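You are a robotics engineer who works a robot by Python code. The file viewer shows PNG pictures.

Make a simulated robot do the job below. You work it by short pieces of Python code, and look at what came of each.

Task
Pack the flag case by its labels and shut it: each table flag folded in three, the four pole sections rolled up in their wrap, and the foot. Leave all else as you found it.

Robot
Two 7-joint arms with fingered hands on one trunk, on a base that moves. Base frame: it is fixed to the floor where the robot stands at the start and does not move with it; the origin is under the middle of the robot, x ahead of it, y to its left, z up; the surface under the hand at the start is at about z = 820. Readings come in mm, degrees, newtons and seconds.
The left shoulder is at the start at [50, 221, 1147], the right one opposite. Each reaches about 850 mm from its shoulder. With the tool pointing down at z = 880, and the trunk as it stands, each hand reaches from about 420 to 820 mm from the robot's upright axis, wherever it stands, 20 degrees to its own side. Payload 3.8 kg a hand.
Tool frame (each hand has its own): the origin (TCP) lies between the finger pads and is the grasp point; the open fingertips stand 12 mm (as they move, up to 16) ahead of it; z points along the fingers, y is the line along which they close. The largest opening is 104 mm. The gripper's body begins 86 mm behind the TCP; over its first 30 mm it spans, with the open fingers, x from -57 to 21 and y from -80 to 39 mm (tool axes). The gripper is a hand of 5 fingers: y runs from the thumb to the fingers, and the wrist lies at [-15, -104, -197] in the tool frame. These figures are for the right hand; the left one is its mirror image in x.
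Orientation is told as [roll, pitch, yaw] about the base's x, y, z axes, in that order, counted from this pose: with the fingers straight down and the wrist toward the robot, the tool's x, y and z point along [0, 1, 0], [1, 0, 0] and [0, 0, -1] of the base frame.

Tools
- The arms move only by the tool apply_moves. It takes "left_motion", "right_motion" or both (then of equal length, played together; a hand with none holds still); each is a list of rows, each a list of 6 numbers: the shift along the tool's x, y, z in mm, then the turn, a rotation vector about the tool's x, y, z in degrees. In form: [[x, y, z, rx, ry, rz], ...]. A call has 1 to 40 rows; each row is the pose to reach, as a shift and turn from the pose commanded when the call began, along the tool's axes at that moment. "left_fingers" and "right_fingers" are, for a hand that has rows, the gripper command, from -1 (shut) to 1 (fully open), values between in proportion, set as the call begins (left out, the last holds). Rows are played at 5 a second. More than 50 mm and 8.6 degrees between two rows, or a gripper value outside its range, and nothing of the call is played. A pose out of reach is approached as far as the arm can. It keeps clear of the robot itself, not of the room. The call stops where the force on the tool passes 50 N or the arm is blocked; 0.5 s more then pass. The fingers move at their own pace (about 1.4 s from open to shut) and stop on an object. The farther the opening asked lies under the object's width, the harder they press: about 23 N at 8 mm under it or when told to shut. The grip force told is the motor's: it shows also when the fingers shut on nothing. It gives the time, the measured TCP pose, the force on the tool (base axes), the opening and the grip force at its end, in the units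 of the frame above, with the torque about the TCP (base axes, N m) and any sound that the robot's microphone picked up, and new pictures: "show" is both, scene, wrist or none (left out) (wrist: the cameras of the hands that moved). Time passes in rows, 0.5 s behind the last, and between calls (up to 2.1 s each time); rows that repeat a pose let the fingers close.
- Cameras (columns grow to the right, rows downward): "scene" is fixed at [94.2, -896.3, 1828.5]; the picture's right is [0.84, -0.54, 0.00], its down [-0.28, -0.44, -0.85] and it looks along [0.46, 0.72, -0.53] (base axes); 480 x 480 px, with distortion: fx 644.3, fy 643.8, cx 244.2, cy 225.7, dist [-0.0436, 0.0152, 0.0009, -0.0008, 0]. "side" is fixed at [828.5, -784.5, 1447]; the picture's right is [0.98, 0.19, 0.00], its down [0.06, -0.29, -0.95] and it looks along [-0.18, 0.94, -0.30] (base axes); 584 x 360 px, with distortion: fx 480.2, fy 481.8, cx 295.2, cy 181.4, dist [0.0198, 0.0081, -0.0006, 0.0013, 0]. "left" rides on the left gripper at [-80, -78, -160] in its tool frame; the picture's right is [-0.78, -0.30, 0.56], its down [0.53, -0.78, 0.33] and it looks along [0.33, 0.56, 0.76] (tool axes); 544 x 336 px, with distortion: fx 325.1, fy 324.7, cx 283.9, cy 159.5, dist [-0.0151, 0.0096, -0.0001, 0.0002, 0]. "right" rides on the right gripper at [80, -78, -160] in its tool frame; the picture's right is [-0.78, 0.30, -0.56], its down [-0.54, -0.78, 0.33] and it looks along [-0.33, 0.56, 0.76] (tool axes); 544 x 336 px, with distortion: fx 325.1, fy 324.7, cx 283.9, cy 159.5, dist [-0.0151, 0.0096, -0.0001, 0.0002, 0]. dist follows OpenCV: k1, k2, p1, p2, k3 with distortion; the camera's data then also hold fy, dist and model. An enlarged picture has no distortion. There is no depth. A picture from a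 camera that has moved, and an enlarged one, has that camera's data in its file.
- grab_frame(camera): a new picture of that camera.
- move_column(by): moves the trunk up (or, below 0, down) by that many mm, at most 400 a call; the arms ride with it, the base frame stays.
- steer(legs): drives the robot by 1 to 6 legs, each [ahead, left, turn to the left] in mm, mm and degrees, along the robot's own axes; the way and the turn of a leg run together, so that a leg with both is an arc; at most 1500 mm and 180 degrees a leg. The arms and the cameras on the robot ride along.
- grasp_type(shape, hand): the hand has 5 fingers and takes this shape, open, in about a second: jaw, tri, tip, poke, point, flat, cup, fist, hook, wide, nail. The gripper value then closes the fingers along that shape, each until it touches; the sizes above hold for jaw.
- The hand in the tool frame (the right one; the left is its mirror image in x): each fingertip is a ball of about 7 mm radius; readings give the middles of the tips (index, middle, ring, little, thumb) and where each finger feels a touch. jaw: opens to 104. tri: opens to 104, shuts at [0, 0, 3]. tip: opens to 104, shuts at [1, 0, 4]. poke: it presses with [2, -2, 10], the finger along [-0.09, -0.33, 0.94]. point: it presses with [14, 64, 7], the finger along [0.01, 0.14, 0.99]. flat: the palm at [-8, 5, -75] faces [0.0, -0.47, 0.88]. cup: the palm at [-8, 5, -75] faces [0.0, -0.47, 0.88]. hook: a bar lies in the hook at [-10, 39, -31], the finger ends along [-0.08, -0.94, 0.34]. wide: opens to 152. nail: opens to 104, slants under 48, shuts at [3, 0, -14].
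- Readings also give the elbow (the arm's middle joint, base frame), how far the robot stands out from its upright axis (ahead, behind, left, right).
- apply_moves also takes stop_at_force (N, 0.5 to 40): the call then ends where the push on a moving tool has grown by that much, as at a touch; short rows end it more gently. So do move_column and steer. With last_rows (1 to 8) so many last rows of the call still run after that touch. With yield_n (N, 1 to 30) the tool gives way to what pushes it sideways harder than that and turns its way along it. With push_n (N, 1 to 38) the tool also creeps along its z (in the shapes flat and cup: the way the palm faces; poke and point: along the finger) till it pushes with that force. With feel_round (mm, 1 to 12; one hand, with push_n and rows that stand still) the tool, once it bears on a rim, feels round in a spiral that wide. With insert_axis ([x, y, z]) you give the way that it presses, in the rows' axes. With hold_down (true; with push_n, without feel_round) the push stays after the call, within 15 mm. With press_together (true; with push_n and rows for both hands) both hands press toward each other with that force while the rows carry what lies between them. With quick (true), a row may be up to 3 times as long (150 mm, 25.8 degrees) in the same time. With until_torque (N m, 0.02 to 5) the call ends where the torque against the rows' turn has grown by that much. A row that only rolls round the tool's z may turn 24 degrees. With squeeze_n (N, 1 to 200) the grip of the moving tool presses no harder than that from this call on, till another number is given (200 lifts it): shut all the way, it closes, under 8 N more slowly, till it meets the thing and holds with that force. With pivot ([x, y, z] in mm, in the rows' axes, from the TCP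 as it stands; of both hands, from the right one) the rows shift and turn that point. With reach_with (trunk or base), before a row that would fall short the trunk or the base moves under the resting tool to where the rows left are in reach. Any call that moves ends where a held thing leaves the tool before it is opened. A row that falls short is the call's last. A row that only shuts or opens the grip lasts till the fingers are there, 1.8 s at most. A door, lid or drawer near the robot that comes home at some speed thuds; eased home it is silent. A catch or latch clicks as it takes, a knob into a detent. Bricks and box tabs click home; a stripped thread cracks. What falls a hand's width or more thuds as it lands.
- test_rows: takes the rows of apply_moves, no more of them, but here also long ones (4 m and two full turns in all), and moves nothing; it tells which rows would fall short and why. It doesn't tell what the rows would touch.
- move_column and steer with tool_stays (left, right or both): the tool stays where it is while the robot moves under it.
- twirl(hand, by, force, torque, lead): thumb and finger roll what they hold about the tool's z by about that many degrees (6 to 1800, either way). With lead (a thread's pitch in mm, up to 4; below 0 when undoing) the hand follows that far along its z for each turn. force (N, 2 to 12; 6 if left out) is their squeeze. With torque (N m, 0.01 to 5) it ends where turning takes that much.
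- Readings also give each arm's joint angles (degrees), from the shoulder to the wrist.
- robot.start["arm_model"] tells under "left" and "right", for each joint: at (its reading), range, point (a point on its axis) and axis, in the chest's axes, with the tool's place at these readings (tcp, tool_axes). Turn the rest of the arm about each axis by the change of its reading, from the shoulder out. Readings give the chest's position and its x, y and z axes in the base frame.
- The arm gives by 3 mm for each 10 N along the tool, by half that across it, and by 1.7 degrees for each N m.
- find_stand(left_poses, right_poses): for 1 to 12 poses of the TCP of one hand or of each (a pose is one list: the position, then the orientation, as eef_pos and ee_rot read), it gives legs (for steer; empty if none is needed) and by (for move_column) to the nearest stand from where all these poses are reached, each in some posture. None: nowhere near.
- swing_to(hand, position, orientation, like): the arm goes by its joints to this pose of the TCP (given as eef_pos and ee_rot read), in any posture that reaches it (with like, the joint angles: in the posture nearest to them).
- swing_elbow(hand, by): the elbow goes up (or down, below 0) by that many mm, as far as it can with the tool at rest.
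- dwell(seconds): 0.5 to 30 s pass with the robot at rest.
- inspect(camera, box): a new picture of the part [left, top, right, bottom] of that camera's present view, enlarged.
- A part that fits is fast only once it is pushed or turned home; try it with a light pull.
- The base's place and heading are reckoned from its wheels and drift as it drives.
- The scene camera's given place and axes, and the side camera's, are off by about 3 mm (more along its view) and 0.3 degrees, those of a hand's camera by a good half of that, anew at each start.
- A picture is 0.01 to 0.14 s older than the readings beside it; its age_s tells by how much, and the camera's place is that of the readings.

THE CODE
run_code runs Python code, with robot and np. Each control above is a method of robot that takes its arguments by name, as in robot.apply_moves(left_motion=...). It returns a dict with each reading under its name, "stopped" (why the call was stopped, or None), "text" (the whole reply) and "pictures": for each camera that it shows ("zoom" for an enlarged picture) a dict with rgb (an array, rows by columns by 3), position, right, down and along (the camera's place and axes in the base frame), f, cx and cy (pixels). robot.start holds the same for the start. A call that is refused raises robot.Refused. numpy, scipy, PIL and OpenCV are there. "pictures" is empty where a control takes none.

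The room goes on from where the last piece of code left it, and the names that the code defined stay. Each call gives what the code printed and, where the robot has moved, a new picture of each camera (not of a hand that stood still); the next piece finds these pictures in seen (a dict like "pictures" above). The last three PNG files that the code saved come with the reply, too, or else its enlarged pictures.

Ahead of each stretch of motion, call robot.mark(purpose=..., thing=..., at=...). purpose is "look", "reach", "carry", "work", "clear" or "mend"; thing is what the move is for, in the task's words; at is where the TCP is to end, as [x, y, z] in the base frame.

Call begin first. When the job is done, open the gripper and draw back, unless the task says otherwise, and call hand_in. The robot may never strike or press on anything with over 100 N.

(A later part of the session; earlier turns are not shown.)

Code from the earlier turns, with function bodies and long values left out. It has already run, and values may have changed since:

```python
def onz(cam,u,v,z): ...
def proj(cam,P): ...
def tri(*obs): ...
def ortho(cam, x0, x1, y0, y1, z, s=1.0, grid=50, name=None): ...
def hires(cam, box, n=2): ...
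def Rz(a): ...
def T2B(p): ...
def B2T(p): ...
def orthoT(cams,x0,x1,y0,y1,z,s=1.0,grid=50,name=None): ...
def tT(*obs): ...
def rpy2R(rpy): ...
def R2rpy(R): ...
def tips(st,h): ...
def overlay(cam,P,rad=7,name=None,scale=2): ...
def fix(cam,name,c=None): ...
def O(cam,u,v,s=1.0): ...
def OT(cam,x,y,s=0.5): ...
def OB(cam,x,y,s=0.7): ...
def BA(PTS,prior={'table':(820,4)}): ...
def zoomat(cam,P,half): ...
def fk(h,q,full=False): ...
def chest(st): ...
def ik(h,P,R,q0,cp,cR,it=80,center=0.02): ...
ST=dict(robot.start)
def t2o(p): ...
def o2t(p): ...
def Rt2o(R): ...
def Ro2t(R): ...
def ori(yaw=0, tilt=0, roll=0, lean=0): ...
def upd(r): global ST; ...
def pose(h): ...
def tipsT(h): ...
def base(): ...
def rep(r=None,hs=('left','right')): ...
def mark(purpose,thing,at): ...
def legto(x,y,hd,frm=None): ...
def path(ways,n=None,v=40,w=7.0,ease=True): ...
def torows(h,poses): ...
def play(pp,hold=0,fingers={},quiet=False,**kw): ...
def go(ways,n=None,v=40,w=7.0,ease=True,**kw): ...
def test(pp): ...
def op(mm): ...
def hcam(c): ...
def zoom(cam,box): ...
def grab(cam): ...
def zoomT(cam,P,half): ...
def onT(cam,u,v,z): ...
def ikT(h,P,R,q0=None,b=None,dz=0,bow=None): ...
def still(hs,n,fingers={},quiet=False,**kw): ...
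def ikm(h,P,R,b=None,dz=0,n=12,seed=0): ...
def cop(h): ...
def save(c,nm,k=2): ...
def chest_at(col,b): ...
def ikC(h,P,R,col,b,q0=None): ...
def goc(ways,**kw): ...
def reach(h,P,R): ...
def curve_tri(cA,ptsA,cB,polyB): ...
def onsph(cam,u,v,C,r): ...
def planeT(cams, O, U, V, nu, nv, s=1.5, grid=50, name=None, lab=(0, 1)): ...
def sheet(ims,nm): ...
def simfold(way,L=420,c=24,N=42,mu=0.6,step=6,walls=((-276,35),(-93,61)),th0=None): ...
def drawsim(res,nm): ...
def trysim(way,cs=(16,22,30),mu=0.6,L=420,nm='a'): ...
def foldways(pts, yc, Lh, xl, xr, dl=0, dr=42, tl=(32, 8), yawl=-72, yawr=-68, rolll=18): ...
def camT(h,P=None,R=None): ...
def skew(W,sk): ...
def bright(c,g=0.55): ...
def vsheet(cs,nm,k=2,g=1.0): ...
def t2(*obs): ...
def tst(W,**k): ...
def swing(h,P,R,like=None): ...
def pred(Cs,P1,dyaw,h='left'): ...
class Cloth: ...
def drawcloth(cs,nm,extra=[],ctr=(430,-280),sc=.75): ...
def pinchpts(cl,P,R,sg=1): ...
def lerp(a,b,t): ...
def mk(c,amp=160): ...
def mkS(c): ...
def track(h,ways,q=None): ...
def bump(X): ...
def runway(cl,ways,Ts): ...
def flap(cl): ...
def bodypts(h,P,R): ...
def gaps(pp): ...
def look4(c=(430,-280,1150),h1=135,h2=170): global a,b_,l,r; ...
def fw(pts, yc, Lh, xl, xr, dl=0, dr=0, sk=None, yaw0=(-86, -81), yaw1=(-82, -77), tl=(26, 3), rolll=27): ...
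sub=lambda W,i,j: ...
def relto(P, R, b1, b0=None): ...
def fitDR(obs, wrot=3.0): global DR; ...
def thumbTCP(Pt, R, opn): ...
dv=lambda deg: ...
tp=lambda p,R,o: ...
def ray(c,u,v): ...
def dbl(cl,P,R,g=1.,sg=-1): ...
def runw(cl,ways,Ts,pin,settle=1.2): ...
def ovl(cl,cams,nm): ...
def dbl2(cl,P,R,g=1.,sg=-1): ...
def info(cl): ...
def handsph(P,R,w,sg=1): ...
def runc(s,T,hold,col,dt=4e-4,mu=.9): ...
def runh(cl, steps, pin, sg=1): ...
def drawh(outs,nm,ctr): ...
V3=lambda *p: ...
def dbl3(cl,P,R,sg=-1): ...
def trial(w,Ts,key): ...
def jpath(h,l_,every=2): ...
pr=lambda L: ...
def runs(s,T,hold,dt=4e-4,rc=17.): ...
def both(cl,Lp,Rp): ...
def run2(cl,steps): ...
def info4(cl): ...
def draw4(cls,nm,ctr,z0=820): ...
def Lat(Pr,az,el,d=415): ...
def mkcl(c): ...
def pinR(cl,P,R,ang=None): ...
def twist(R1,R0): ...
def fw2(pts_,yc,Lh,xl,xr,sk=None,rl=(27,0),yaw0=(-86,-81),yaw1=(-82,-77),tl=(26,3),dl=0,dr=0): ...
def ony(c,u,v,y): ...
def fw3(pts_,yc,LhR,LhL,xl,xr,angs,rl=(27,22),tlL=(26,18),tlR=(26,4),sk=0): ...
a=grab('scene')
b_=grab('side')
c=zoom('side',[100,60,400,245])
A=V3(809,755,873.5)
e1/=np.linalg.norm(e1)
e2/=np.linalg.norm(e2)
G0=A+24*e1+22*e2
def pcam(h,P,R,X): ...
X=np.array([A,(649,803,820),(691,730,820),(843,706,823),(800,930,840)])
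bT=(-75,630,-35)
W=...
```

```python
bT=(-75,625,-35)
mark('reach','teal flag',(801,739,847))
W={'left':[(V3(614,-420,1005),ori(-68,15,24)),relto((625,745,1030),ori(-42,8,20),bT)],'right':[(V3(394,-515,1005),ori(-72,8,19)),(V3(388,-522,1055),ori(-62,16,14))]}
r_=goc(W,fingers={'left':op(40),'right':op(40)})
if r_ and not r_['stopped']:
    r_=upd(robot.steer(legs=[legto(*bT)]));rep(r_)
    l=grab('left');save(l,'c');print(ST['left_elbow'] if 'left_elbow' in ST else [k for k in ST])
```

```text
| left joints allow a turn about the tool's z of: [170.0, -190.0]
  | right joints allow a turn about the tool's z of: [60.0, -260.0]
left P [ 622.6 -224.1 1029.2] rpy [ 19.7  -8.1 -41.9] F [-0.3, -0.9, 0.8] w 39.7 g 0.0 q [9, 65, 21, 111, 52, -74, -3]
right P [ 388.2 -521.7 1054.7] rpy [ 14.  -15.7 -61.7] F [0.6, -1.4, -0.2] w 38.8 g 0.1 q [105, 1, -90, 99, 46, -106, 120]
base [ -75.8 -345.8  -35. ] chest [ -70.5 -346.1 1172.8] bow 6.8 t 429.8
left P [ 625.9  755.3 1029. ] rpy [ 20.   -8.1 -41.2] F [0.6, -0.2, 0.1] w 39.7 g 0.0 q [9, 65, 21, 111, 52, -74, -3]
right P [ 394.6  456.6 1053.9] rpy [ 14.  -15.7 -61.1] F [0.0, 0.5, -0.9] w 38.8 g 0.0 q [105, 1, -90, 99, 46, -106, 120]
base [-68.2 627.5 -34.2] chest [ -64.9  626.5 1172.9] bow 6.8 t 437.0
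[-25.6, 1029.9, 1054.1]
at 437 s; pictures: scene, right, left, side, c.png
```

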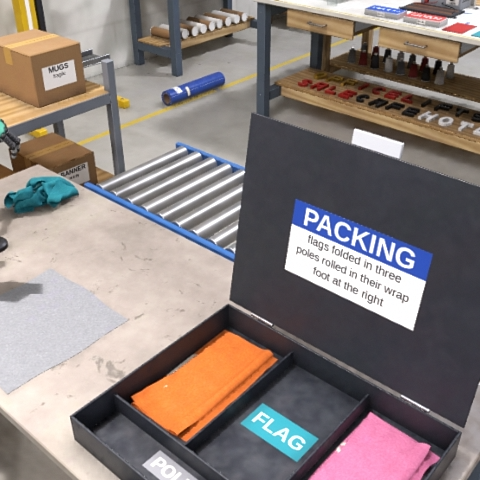

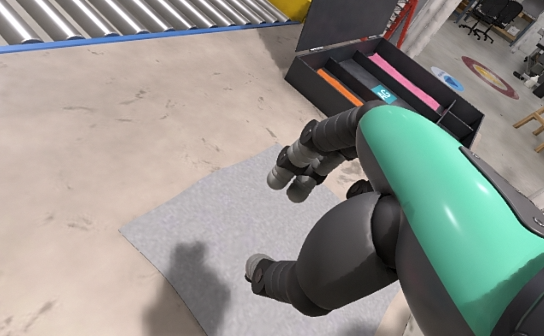

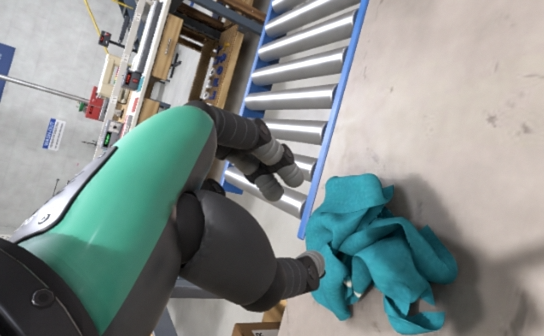

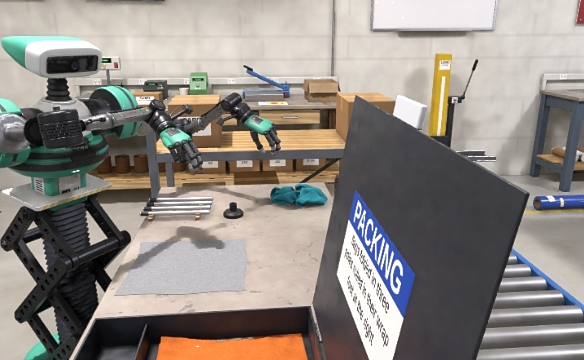

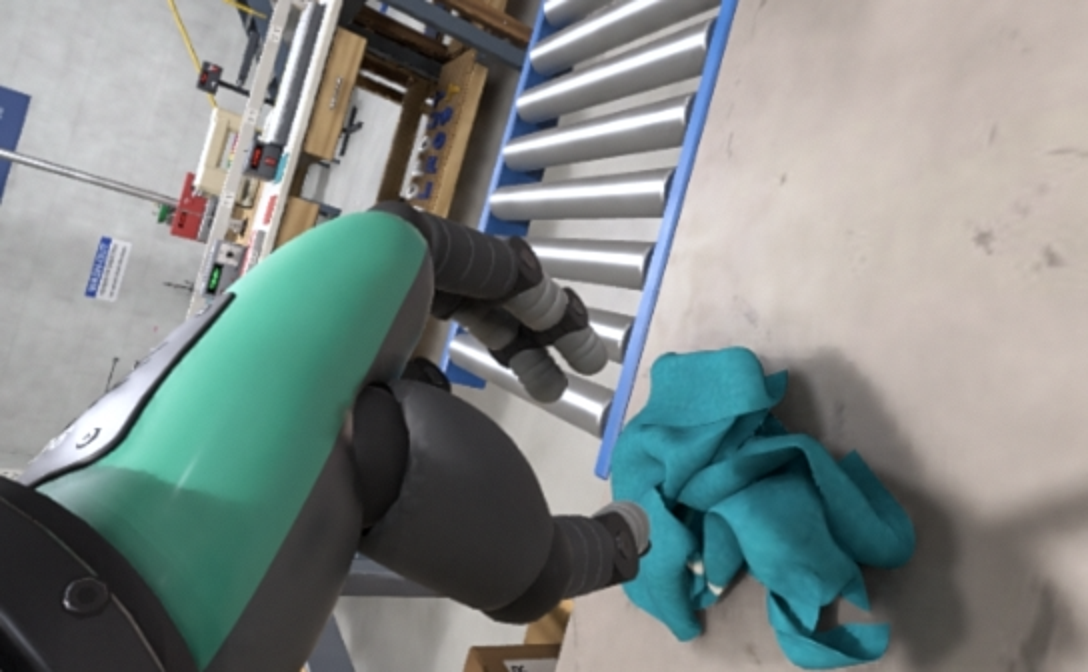

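```python
l1=zoom('left',[270,165,540,332]); 
im=np.rot90(l1['rgb'],0); save(bright(l1,.8),'a')
s1=zoomT('side',pose('left')[0],40); overlay(s1,T2B(tipsT('left')),name='b.png')
r1=grab('right'); overlay(r1,T2B(np.array([(549,436,820),(549,116,820),(695,-86,888),(249,-86,888)])),rad=5,name='c.png')
print((proj(l1,T2B(np.array([A,(649,803,820),(691,730,820),(746,694.5,821),(748.5,760,850)])))*2).round())
```

```text
[[182. 107.]
 [662. 489.]
 [603. 161.]
 [484.   2.]
 [352. 186.]]
at 437 s; pictures: a.png, b.png, c.png
```

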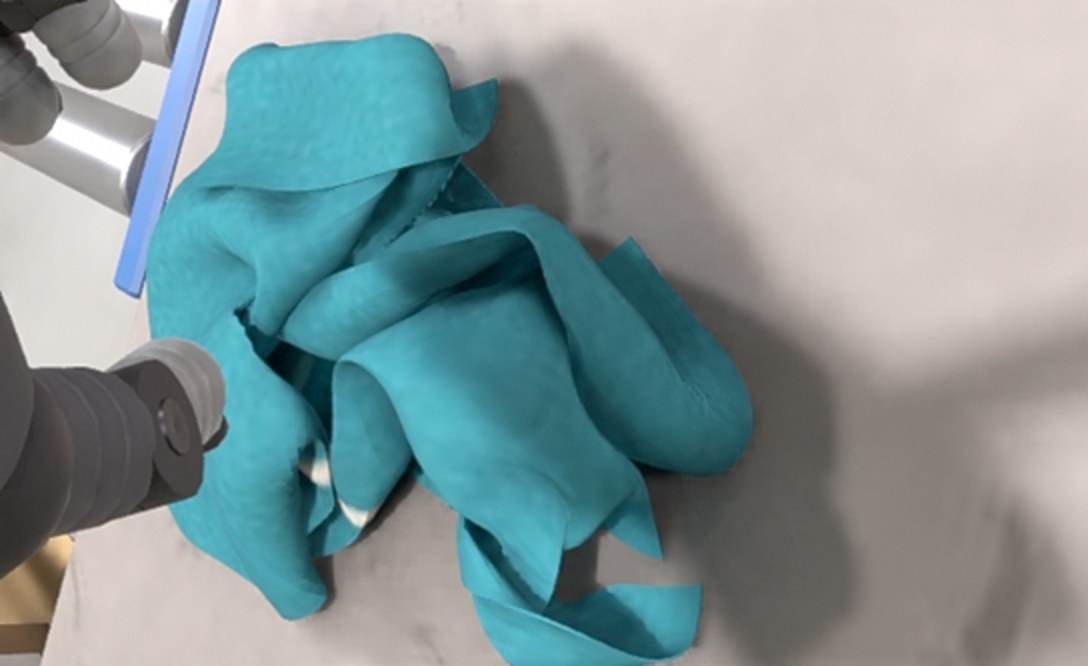

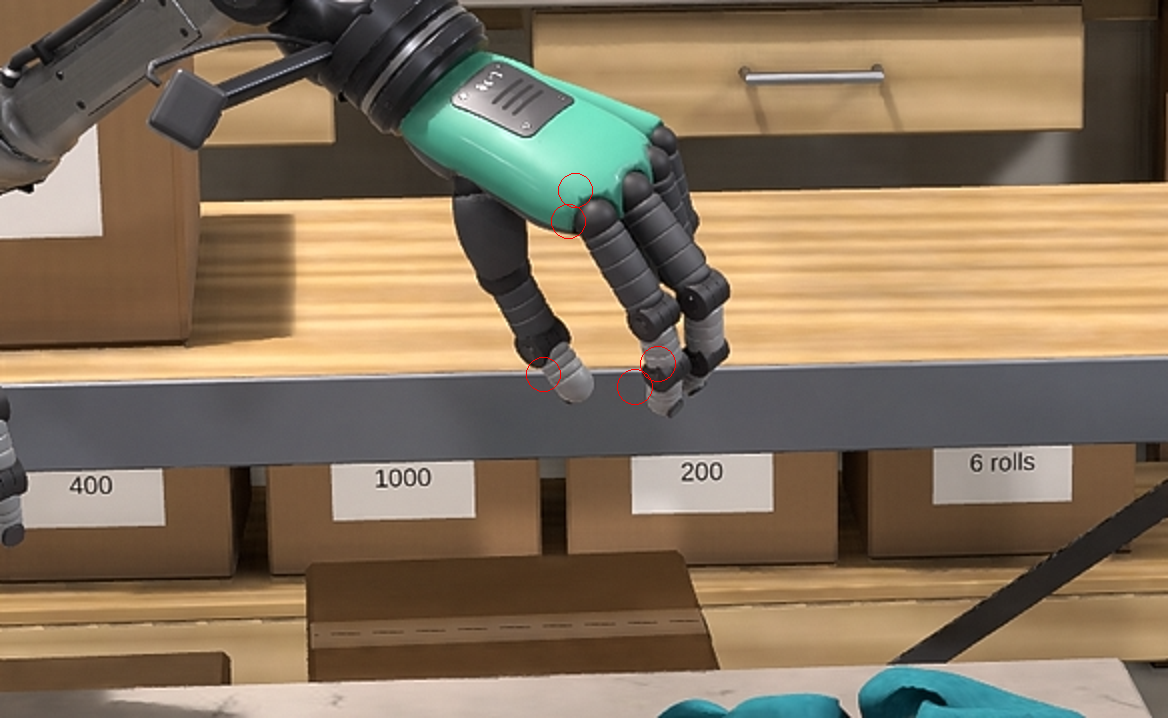

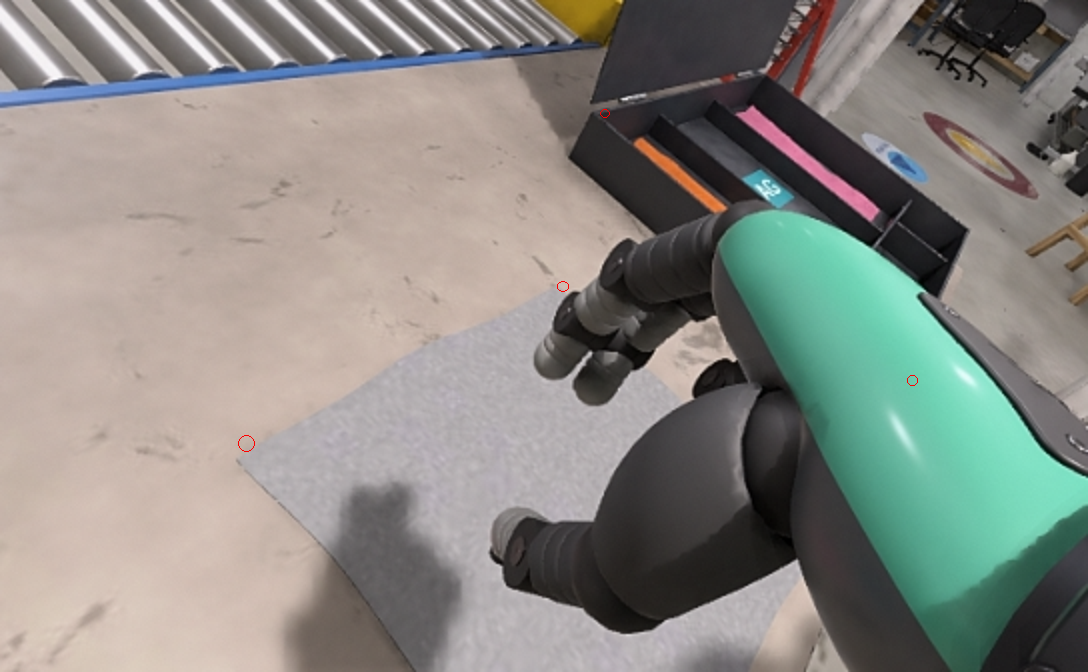

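```python
fitDR([(l1,631,238,(691,730,820)),(l1,701,586,(649,803,820.5)),(l1,496,79,(746,694.5,821)),(r1,593,112,(695,-86,888))],wrot=1.)
l1=zoom('left',[270,165,540,332]);r1=grab('right')
s1=zoomT('side',pose('left')[0],40); overlay(s1,T2B(tipsT('left')),name='b.png')
overlay(l1,T2B(np.array([A,(777,746,855),(743,726,845),(822,744,857),(836,713,850),(649,803,820),(691,730,820),(746,694.5,821),(748.5,760,850),(730,786,872),(768,788,870)])),rad=2,name='a.png')
l2=zoom('left',[295,180,405,260]);save(bright(l2,.7),'c')
print(onT(r1,237/2,461/2,820))
```

```text
DR [0.9 6.3] 1.73 res [-0.3 -0.9 -0.2 -1.1  0.6  2.6 -0.2 -0.6  1.3] base [-56.5 626.6 -35.5]
[548.1 431.4 820. ]
at 437 s; pictures: b.png, a.png, c.png
```

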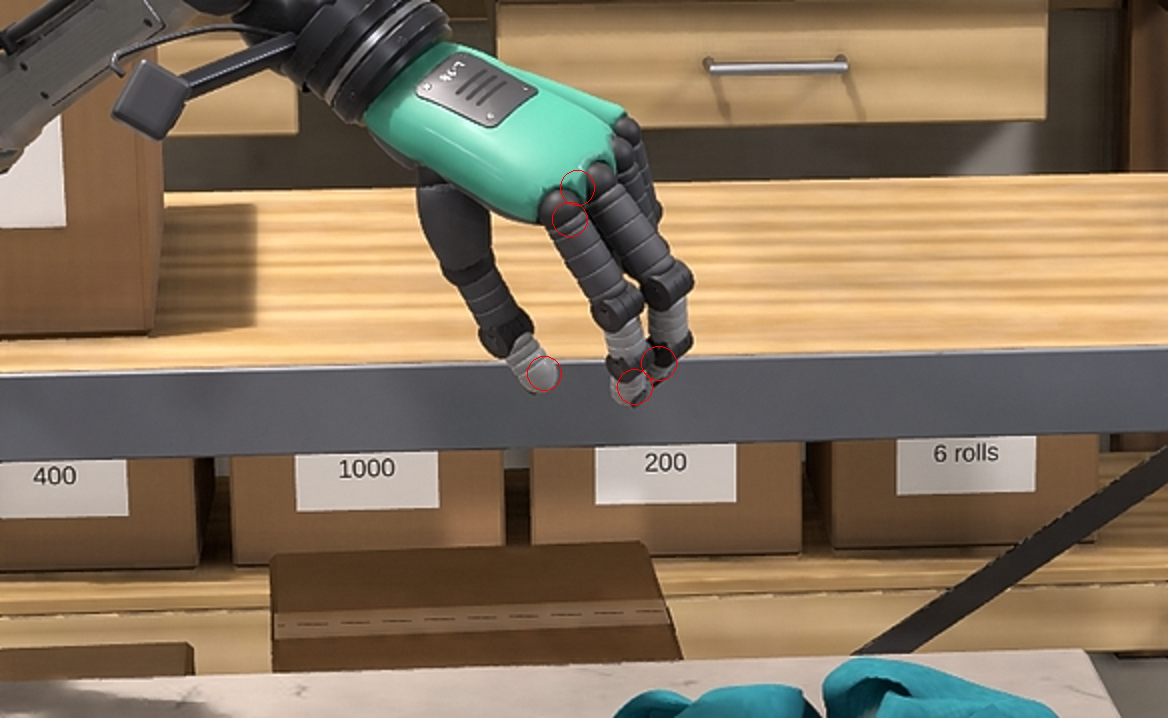

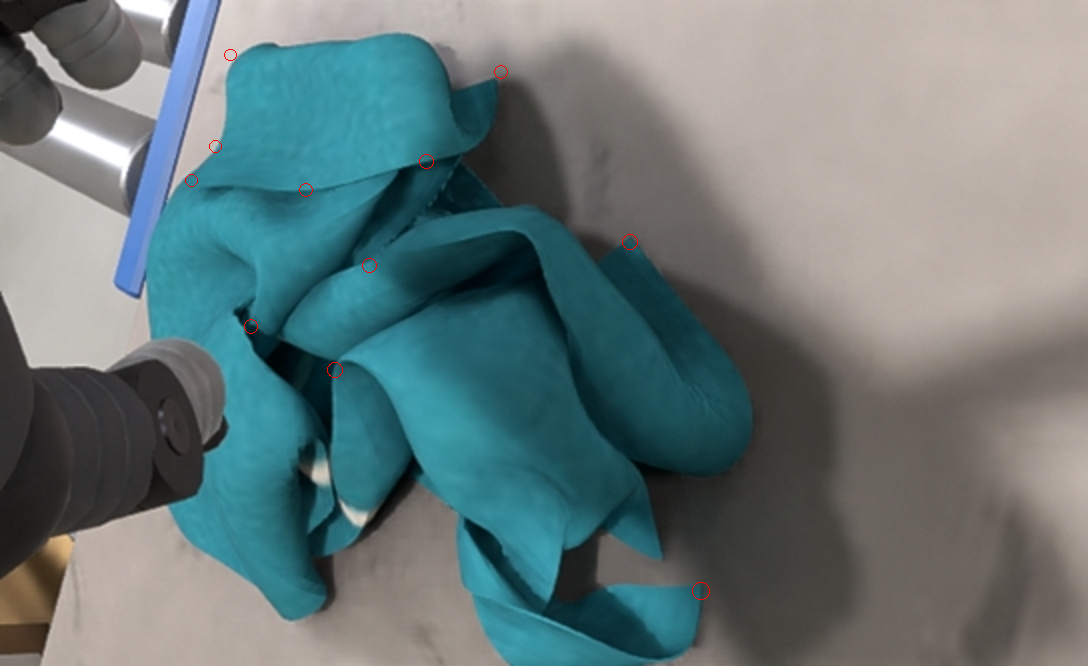

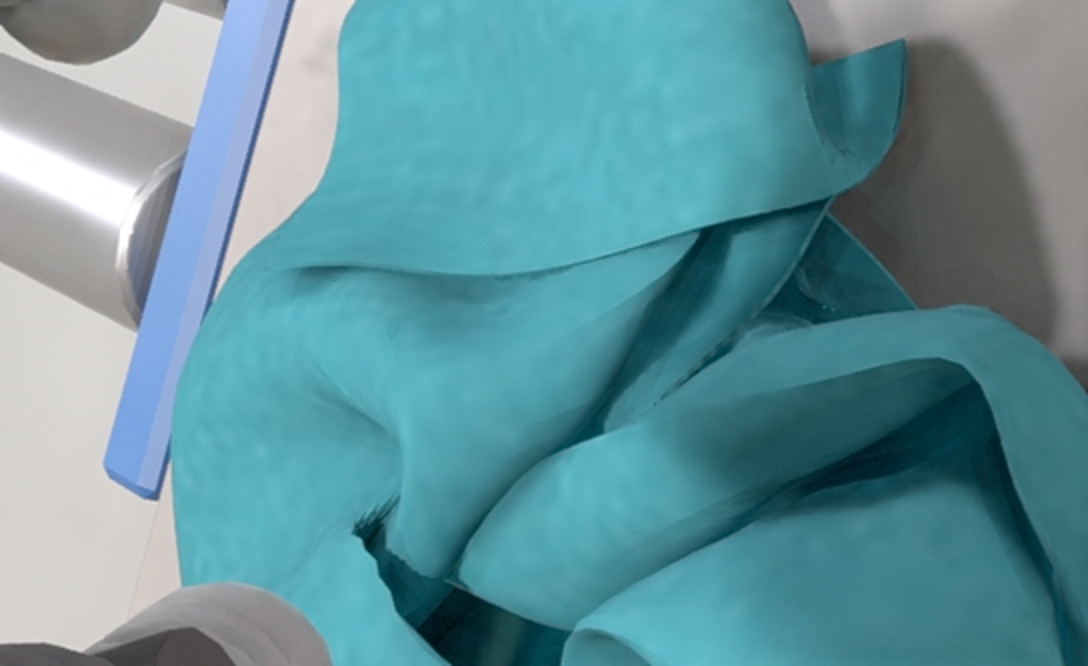

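```python
a=zoomT('scene',V3(745,745,840),22); save(bright(a,.6),'a')
b_=zoomT('side',V3(750,745,840),30); save(bright(b_,.6),'b')
l3=zoom('left',[370,255,490,335]); save(bright(l3,.6),'c')
```

```text
at 437 s; pictures: a.png, b.png, c.png
```

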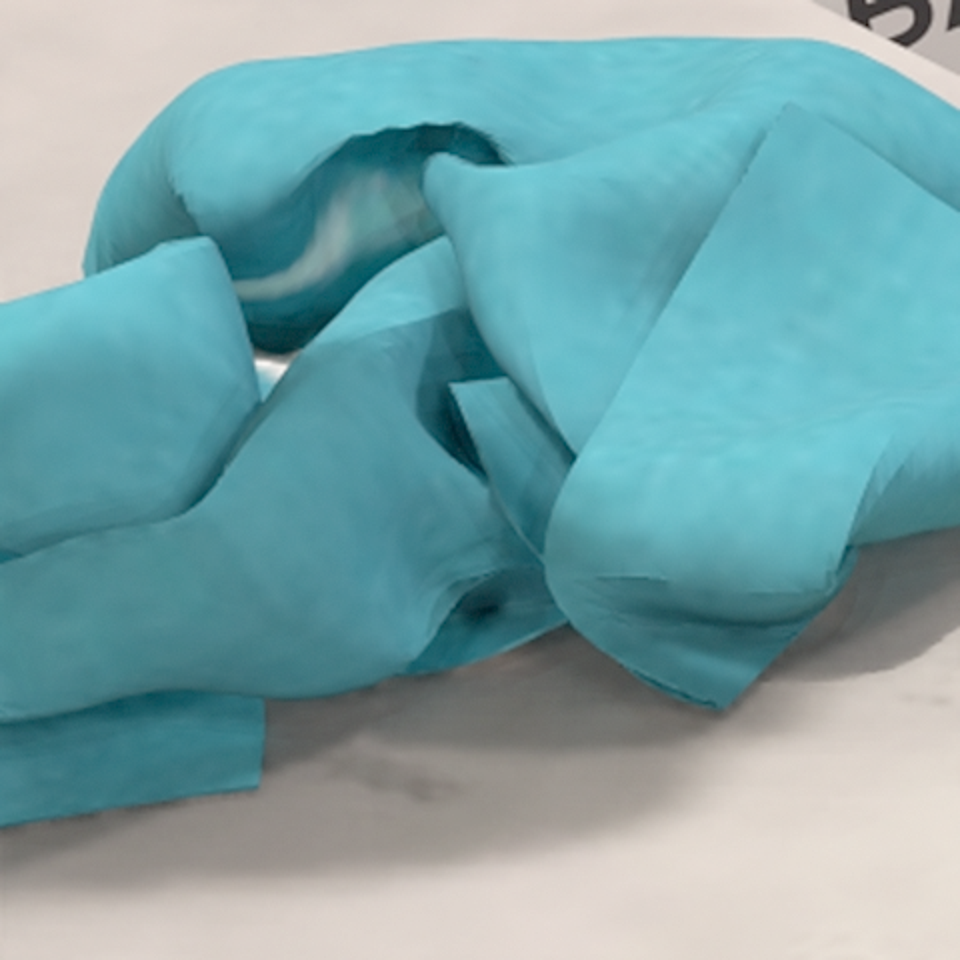

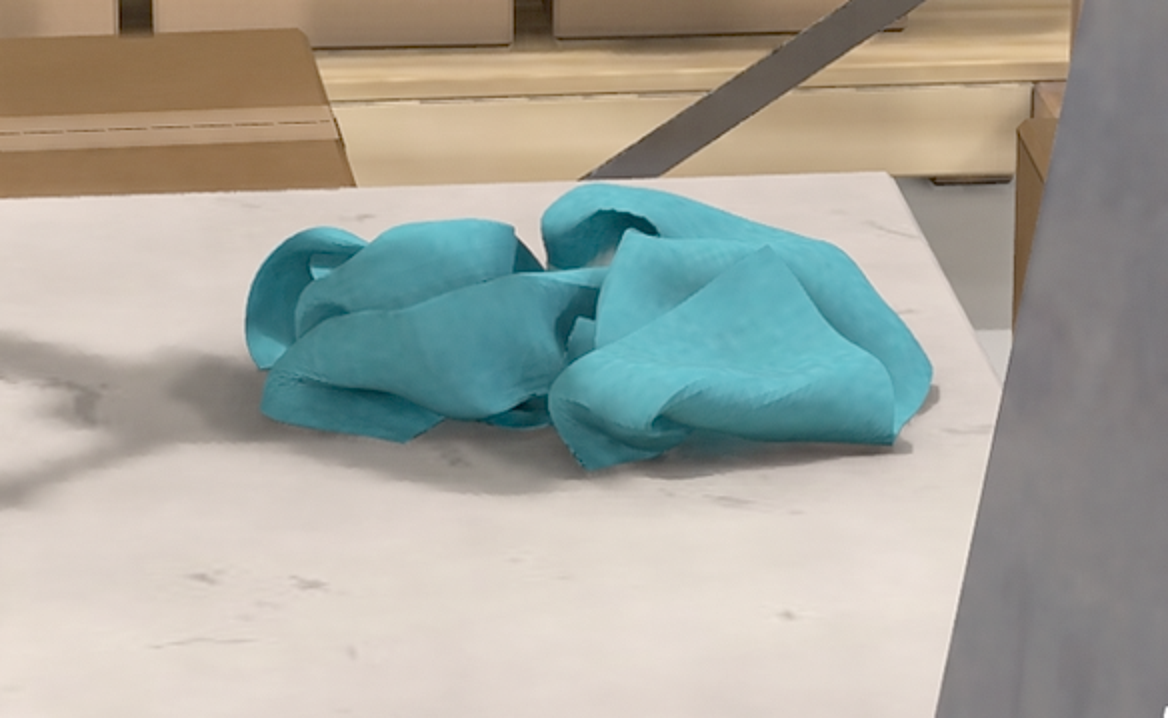

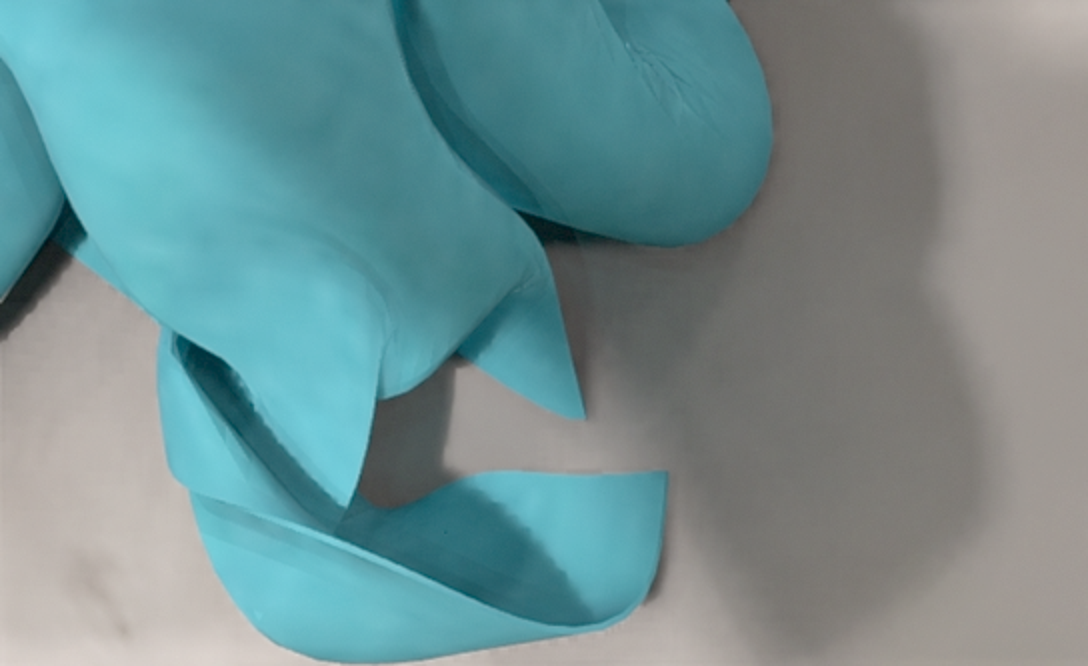

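```python
a=zoomT('scene',V3(672,795,840),14); save(bright(a,.6),'a')
b_=zoomT('side',V3(672,795,840),16); save(bright(b_,.6),'b')
l4=zoom('left',[375,285,458,336]); save(bright(l4,.6),'c')
```

```text
at 437 s; pictures: a.png, b.png, c.png
```

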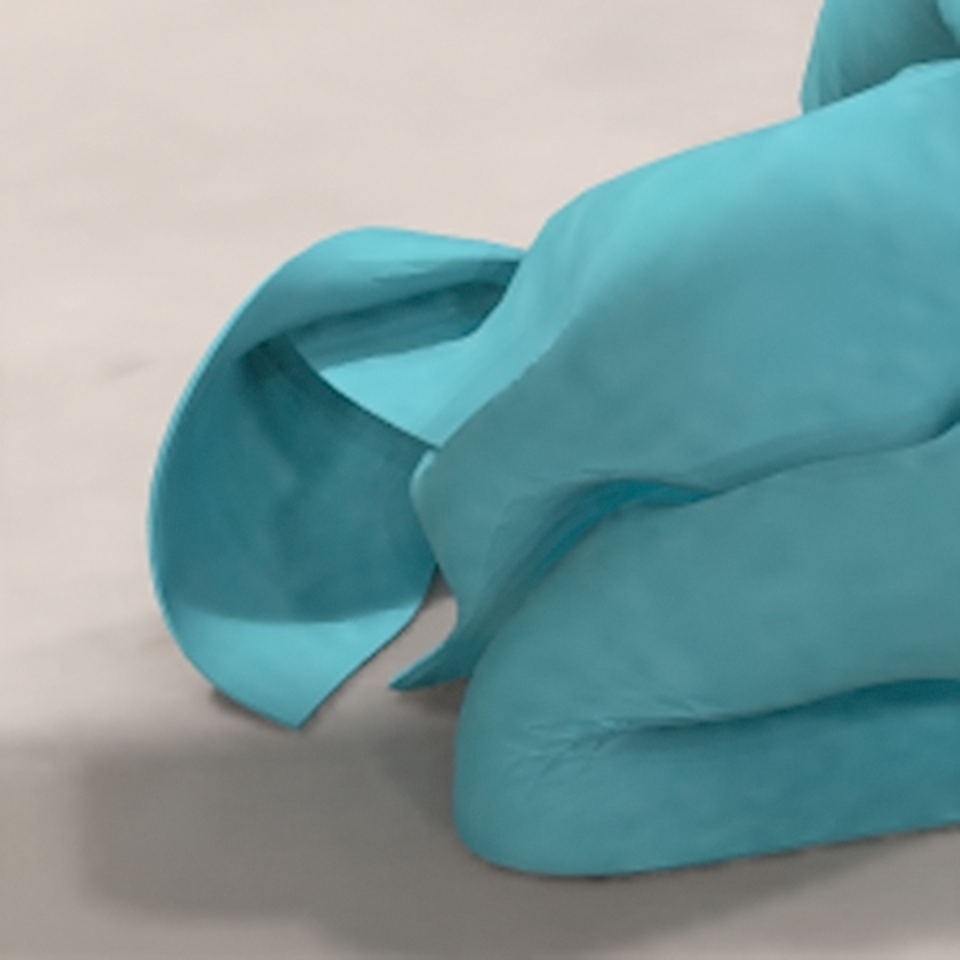

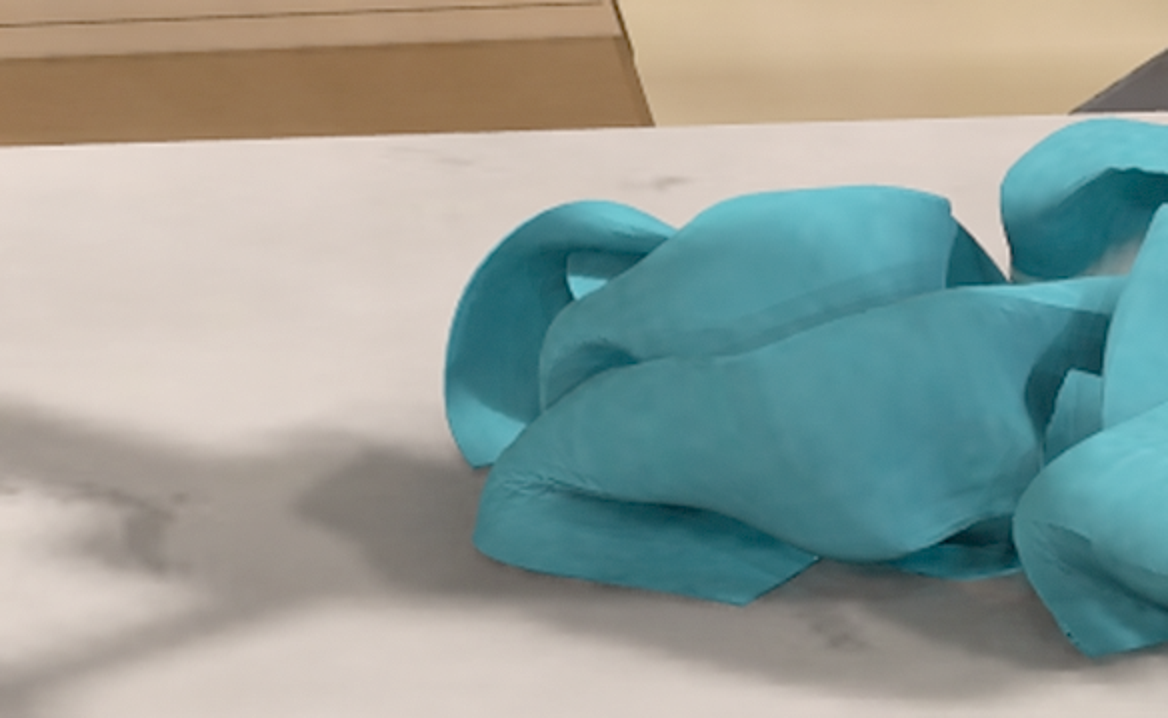

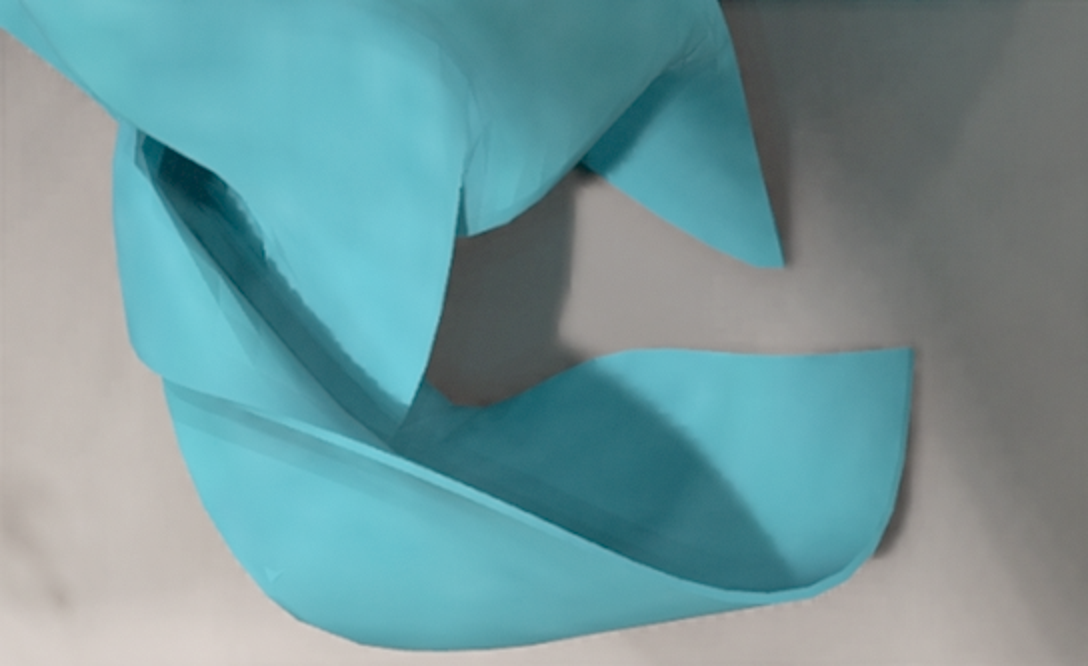

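```python
edgeL=[(912,348),(905,460),(875,555),(830,588),(760,598),(680,580),(560,525),(450,475),(370,440),(260,405),(165,375),(135,345),(115,200),(122,120)]
for p,e in curve_tri(a,[(300,728),(240,703),(190,662),(160,595),(151,520),(170,430),(215,355),(270,290),(330,245),(400,240),(510,250)],l4,edgeL): print('Cedge',p,round(e,1))
for p,e in curve_tri(a,[(300,728),(350,675),(405,628),(436,570)],l4,[(912,348),(800,353),(640,349),(560,368),(490,403),(440,400)]): print('Tedge',p,round(e,1))
print('I',t2((a,390,686),(l4,785,266)))
for p,e in curve_tri(a,[(285,342),(330,385),(380,418),(440,448)],l4,[(392,440),(420,390),(445,290),(462,190)]): print('flap',p,round(e,1))
print('mid lobe end',t2((a,412,490),(l4,490,228)))
for uv in [(590,170),(560,368),(490,403),(430,385)]: print(uv,onT(l4,uv[0]/2,uv[1]/2,821).round())
print(l4['position'],B2T(l4['position']))
```

```text
Cedge [649. 803. 820.] 0.0
Cedge [647. 812. 820.] 0.0
Cedge [644. 813. 826.] 0.3
Cedge [636. 801. 842.] 0.0
Cedge [644. 816. 842.] 0.0
Cedge [648. 815. 851.] 0.0
Cedge [654. 814. 858.] 0.0
Cedge [662. 815. 862.] 0.0
Cedge [671. 817. 863.] 0.0
Cedge [680. 821. 859.] 0.0
Cedge [689. 815. 856.] 0.0
Tedge [648. 801. 821.] 0.3
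Tedge [657. 806. 821.] 0.0
Tedge [667. 812. 821.] 0.0
Tedge [675. 819. 822.] 0.0
I (array([658.5, 800.4, 821.6]), [0.1, 0.1])
flap [661. 811. 858.] 0.1
flap [667. 817. 848.] 0.2
flap [669. 812. 845.] 0.0
flap [671. 803. 844.] 0.0
mid lobe end (array([668.2, 803.6, 841. ]), [1.4, 1.4])
(590, 170) [676. 802. 821.]
(560, 368) [674. 817. 821.]
(490, 403) [678. 822. 821.]
(430, 385) [684. 824. 821.]
[ 265.4  813.2 1139.6] [ 483.   706.1 1139.6]
at 437 s; pictures: none, as the robot has not moved
```

```python
P0,R0=pose('left');print(P0,((tipsT('left')-P0)@R0).round(1))
Rg=ori(110,0,-46);yg=Rg[:,1];fw=V3(np.cos(np.radians(22)),np.sin(np.radians(22)),0)
Pg=V3(658,813,838.5)+19*yg;print(Pg,Rg.round(2))
W={'left':[(V3(635,770,985),ori(25,4,-5)),(V3(612,803,905),ori(92,0,-38)),(Pg-38*fw+[0,0,12],Rg)]}
print(tst(W));pp=path(W);jpath('left',pp['left'],3);print(len(pp['left']))
print(pcam('left',Pg-38*fw+[0,0,12],Rg,np.array([(649,803,820),(644,816,842),(671,817,863),(660,825,837)])))
print([ (j['range']) for j in robot.start['arm_model']['left']['joints']] if 'joints' in robot.start['arm_model']['left'] else robot.start['arm_model']['left'].keys())
rep()
```

```text
[ 640.3  738.5 1029. ] [[ -9.3  27.6   3.7]
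 [  9.   26.9   3.7]
 [ 24.8  -6.7 -54.8]
 [ 36.9  -8.2 -62.7]
 [ -0.1 -27.8   3.2]]
[651.5 830.9 838.5] [[-0.7 -0.3  0.7]
 [-0.2  0.9  0.2]
 [-0.7  0.  -0.7]]
every row is in reach
   0 [2, 71, 23, 111, 54, -69, 3] 0.0 0.0 [ 286.  999. 1082.]
   3 [-5, 76, 24, 112, 49, -70, 29] 0.0 0.0 [ 286. 1007. 1107.]
   6 [-6, 81, 21, 112, 45, -75, 53] 0.0 0.0 [ 291. 1008. 1127.]
   9 [-3, 87, 13, 110, 48, -79, 76] 0.0 0.0 [ 299. 1004. 1156.]
   12 [2, 100, -4, 112, 51, -76, 106] 0.0 0.0 [ 302.  997. 1216.]
   15 [-9, 96, 5, 115, 43, -85, 129] 0.0 0.0 [ 307.  996. 1194.]
   18 [-29, 101, 18, 115, 44, -90, 156] 0.0 0.0 [ 323.  978. 1205.]
   21 [-56, 103, 41, 111, 44, -96, 172] 4.1 6.1 [ 340.  961. 1186.]
   24 [-66, 113, 48, 100, 49, -100, 172] 59.4 22.4 [ 369.  914. 1190.]
   25 [-66, 115, 48, 98, 50, -100, 172] 68.6 24.3 [ 372.  907. 1192.]
26
([[331, 267], [332, 232], [388, 219], [353, 225]], array([ 587.,  723., 1019.]))
dict_keys(['at', 'range', 'point', 'axis', 'slides', 'tcp', 'tool_axes'])
left P [ 640.3  738.5 1029. ] rpy [ 20.   -8.1 -42.5] F [0.6, -0.2, 0.1] w 39.7 g 0.0 q [9, 65, 21, 111, 52, -74, -3]
right P [ 402.3  445.2 1053.9] rpy [ 14.  -15.7 -62.4] F [0.0, 0.5, -0.9] w 38.8 g 0.0 q [105, 1, -90, 99, 46, -106, 120]
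base [-56.5 626.6 -35.5] chest [ -53.2  625.5 1172.9] bow 6.8 t 437.0
at 437 s; pictures: scene, side
```

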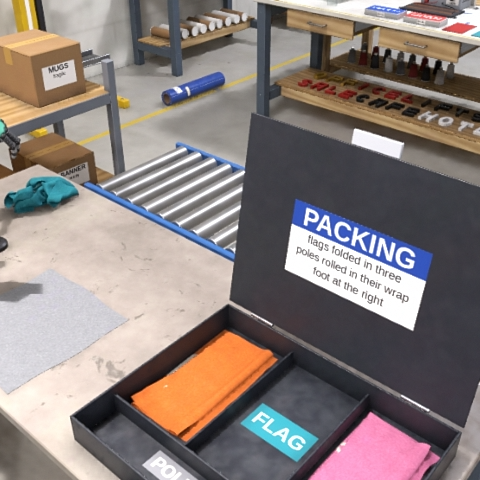

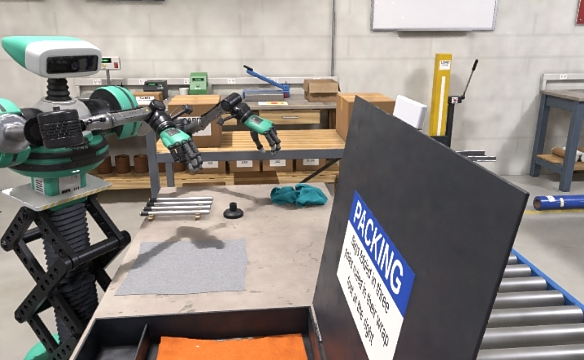

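```python
print(robot.start['arm_model']['left']['range'])
def sols(h,P,R,n=60,seed=0,**k):
    rg=np.random.default_rng(seed);rr=np.array(robot.start['arm_model'][h]['range'],float);out=[]
    for i in range(n):
        q0=rr[:,0]+rg.random(7)*(rr[:,1]-rr[:,0]);q,e,an,el=ikT(h,P,R,q0,**k)
        if e<1 and an<.5: out.append((round(float(np.min(np.minimum(q-rr[:,0],rr[:,1]-q)))),q.round().astype(int).tolist(),el.round().astype(int).tolist()))
    return sorted(out,key=lambda t:-t[0])
for s in sols('left',Pg,Rg)[:24]: print(s)
```

```text
[[-66.0, 170.0], [-23.0, 147.0], [-147.0, 147.0], [2.0, 144.0], [-164.0, 164.0], [-115.0, 115.0], [-172.0, 172.0]]
(25, [25, 7, 22, 87, -56, -90, 130], [229, 751, 903])
(22, [29, -1, 30, 87, -65, -83, 126], [221, 711, 908])
(20, [30, -3, 32, 87, 114, 82, -54], [220, 704, 909])
(19, [31, -4, 34, 87, 112, 80, -55], [219, 695, 912])
(18, [88, 65, -113, 87, -136, 97, 15], [373, 904, 1135])
(18, [22, 17, 12, 87, -44, -97, 137], [242, 798, 908])
(18, [31, -5, 35, 87, 111, 79, -55], [219, 692, 913])
(18, [31, -5, 35, 87, 111, 79, -55], [219, 691, 913])
(18, [31, -5, 34, 87, 111, 80, -55], [219, 694, 912])
(18, [86, 65, -111, 87, -137, 97, 14], [371, 906, 1132])
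(18, [88, 65, -113, 87, -136, 97, 15], [373, 904, 1135])
(17, [86, 65, -110, 87, -137, 98, 14], [371, 906, 1131])
(17, [86, 65, -110, 87, -137, 98, 14], [371, 906, 1131])
(16, [33, -7, 37, 87, 108, 77, -56], [218, 680, 917])
(16, [79, 66, -101, 87, -140, 99, 12], [367, 911, 1119])
(15, [21, 21, 8, 87, -39, -100, 140], [249, 817, 914])
(15, [33, -8, 38, 87, -72, -76, 124], [218, 677, 918])
(14, [21, 24, 6, 87, -36, -101, 142], [253, 827, 918])
(13, [65, 66, -83, 87, -147, 102, 8], [358, 918, 1096])
(10, [20, 33, -2, 87, -25, -105, 149], [269, 859, 936])
(9, [21, 36, -6, 87, -21, -106, 151], [275, 869, 944])
(8, [41, -15, 49, 87, -83, -67, 122], [219, 635, 940])
(7, [99, -16, 129, 87, -4, 28, -12], [307, 567, 1163])
(7, [90, 65, -116, 87, 45, -96, -165], [374, 902, 1139])
at 437 s; pictures: none, as the robot has not moved
```

```python
def solsC(h,P,R,col,b,n=50,seed=0):
    rg=np.random.default_rng(seed);rr=np.array(robot.start['arm_model'][h]['range'],float);out=[]
    for i in range(n):
        q0=rr[:,0]+rg.random(7)*(rr[:,1]-rr[:,0]);q,e,an,el,wr=ikC(h,P,R,col,b,q0);q=np.array(q)
        if e<1 and an<.5: out.append((round(float(np.min(np.minimum(q-rr[:,0],rr[:,1]-q)))),q.tolist(),el.astype(int).tolist(),wr.astype(int).tolist()))
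    return sorted(out,key=lambda t:-t[0])
for col in (100,130):
  for o in ((110,0,-46),(100,0,-45)):
    print(col,o)
    for s in [s for s in solsC('left',Pg,ori(*o),col,base(),80) if s[1][5]<0 and s[1][6]>0][:12:2]: print('  ',s)
```

```text
100 (110, 0, -46)
   (26, [26, 3, 29, 63, -66, -76, 144], [223, 735, 1011], [544, 681, 965])
   (23, [28, 0, 33, 63, -70, -74, 143], [221, 723, 1013], [544, 681, 965])
   (20, [22, 17, 6, 63, -43, -87, 152], [240, 797, 1013], [544, 681, 965])
   (18, [21, 21, 1, 63, -37, -89, 154], [246, 810, 1017], [544, 681, 965])
   (18, [21, 21, 1, 63, -37, -89, 154], [246, 811, 1017], [544, 681, 965])
   (16, [35, -7, 50, 63, -86, -64, 141], [222, 681, 1031], [544, 681, 965])
100 (100, 0, -45)
   (33, [16, 11, 17, 72, -49, -76, 139], [205, 789, 994], [522, 702, 967])
   (27, [19, 4, 26, 72, -58, -71, 134], [198, 757, 994], [522, 702, 967])
   (24, [21, 1, 31, 72, -62, -68, 133], [196, 741, 996], [522, 702, 967])
   (23, [14, 25, -1, 72, -31, -85, 149], [229, 847, 1011], [522, 702, 967])
   (18, [14, 31, -9, 72, -23, -87, 154], [242, 867, 1024], [522, 702, 967])
   (17, [15, 32, -10, 72, -22, -87, 155], [245, 870, 1026], [522, 702, 967])
130 (110, 0, -46)
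   (23, [29, 1, 35, 54, -73, -70, 149], [229, 724, 1050], [544, 681, 965])
   (22, [27, 4, 29, 54, -67, -73, 150], [231, 738, 1047], [544, 681, 965])
   (18, [35, -5, 51, 54, -89, -62, 148], [230, 691, 1064], [544, 681, 965])
   (18, [35, -5, 52, 54, -90, -62, 148], [231, 689, 1065], [544, 681, 965])
   (16, [24, 16, 7, 54, -45, -82, 156], [244, 787, 1049], [544, 681, 965])
   (14, [23, 19, 1, 54, -39, -84, 158], [249, 799, 1052], [544, 681, 965])
130 (100, 0, -45)
   (28, [20, 5, 27, 65, -60, -67, 140], [203, 757, 1029], [522, 702, 967])
   (25, [21, 2, 30, 65, -63, -65, 139], [202, 747, 1030], [522, 702, 967])
   (22, [15, 20, 4, 65, -38, -78, 150], [223, 822, 1037], [522, 702, 967])
   (20, [15, 23, -1, 65, -34, -80, 152], [230, 835, 1042], [522, 702, 967])
   (17, [16, 27, -7, 65, -28, -82, 155], [239, 848, 1050], [522, 702, 967])
   (16, [16, 28, -8, 65, -27, -82, 156], [240, 850, 1051], [522, 702, 967])
at 437 s; pictures: none, as the robot has not moved
```

```python
mark('reach','teal flag',Pg)
r_=upd(robot.move_column(by=90,tool_stays='both'));rep(r_)
Rg=ori(107,0,-45);Pa=V3(597,808,915)
q,e,an,el=ikT('left',Pa,Rg,np.array([20,8,22,68,-55,-78,142.]));print(q.round(),e,an,el.round())
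if not r_['stopped'] and e<1:
    r_=swing('left',Pa,Rg,like=q)
    print(o2t(ST['left_elbow']))
    l=grab('left');overlay(l,T2B(np.array([(649,803,820),(644,816,842),(671,817,863),(660,825,837)])),rad=2,name='c.png')
```

```text
left P [ 640.   737.2 1027.2] rpy [ 19.9  -8.  -42.5] F [-0.5, 0.5, 1.2] w 39.7 g 0.0 q [3, 58, 12, 106, 43, -63, -4]
right P [ 402.8  445.3 1054. ] rpy [ 14.  -15.7 -62.4] F [0.0, -0.2, 0.3] w 38.8 g 0.1 q [95, 0, -101, 95, 40, -98, 126]
base [-56.5 626.5 -35.5] chest [ -70.3  639.9 1262.8] bow 2.4 t 439.1
[ 17.  -5.  24.  93. -63. -86. 128.] 0.0 0.0 [166. 729. 986.]
left P [596.6 808.8 915.9] rpy [-45.2   0.1 107.1] F [-1.0, 0.3, 0.4] w 39.7 g 0.0 q [17, -4, 23, 93, -62, -87, 128]
base [-56.5 626.5 -35.5] chest [ -71.9  640.  1264.8] bow 2.3 t 442.7
[162.6 730.7 985.9]
at 443 s; pictures: scene, left, side, c.png
```

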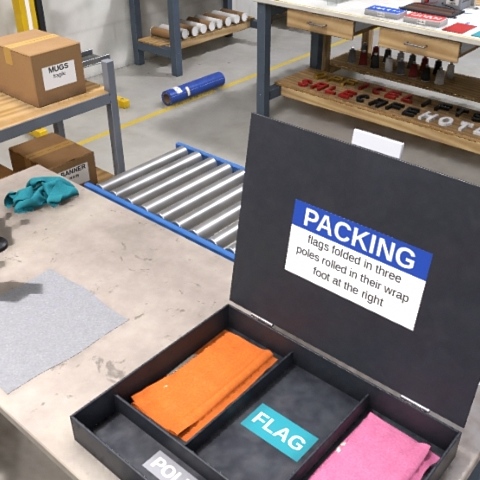

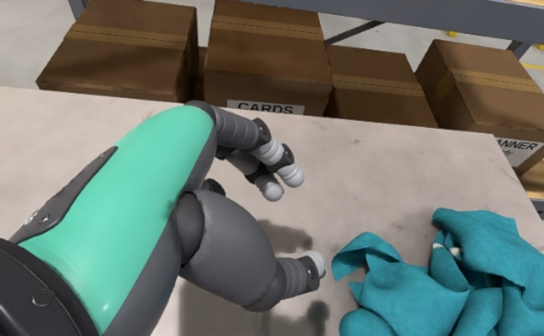

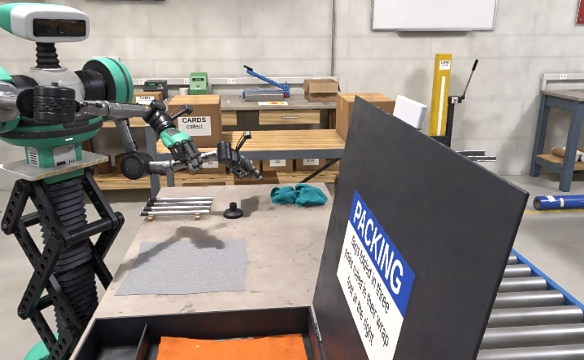

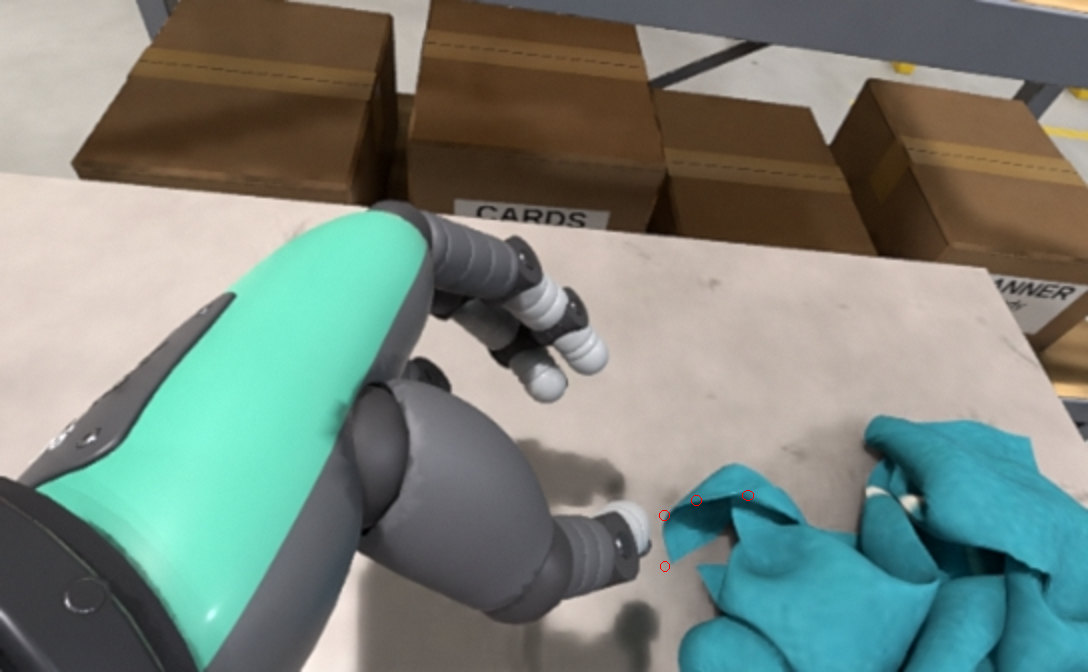

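```python
l5=zoom('left',[305,215,445,302]); 
pts=np.array([(649,803,820),(644,813,826),(644,816,842),(648,815,851),(654,814,858),(671,817,863),(658.5,800.4,821.6),(667,812,821),(675,819,822)])
overlay(bright(l5,.65),T2B(pts),rad=1,name='a.png')
l6=zoom('left',[410,195,544,290]);save(bright(l6,.65),'b')
s1=zoomT('side',V3(600,800,880),40); overlay(s1,T2B(tipsT('left')),name='c.png')
```

```text
at 443 s; pictures: a.png, b.png, c.png
```

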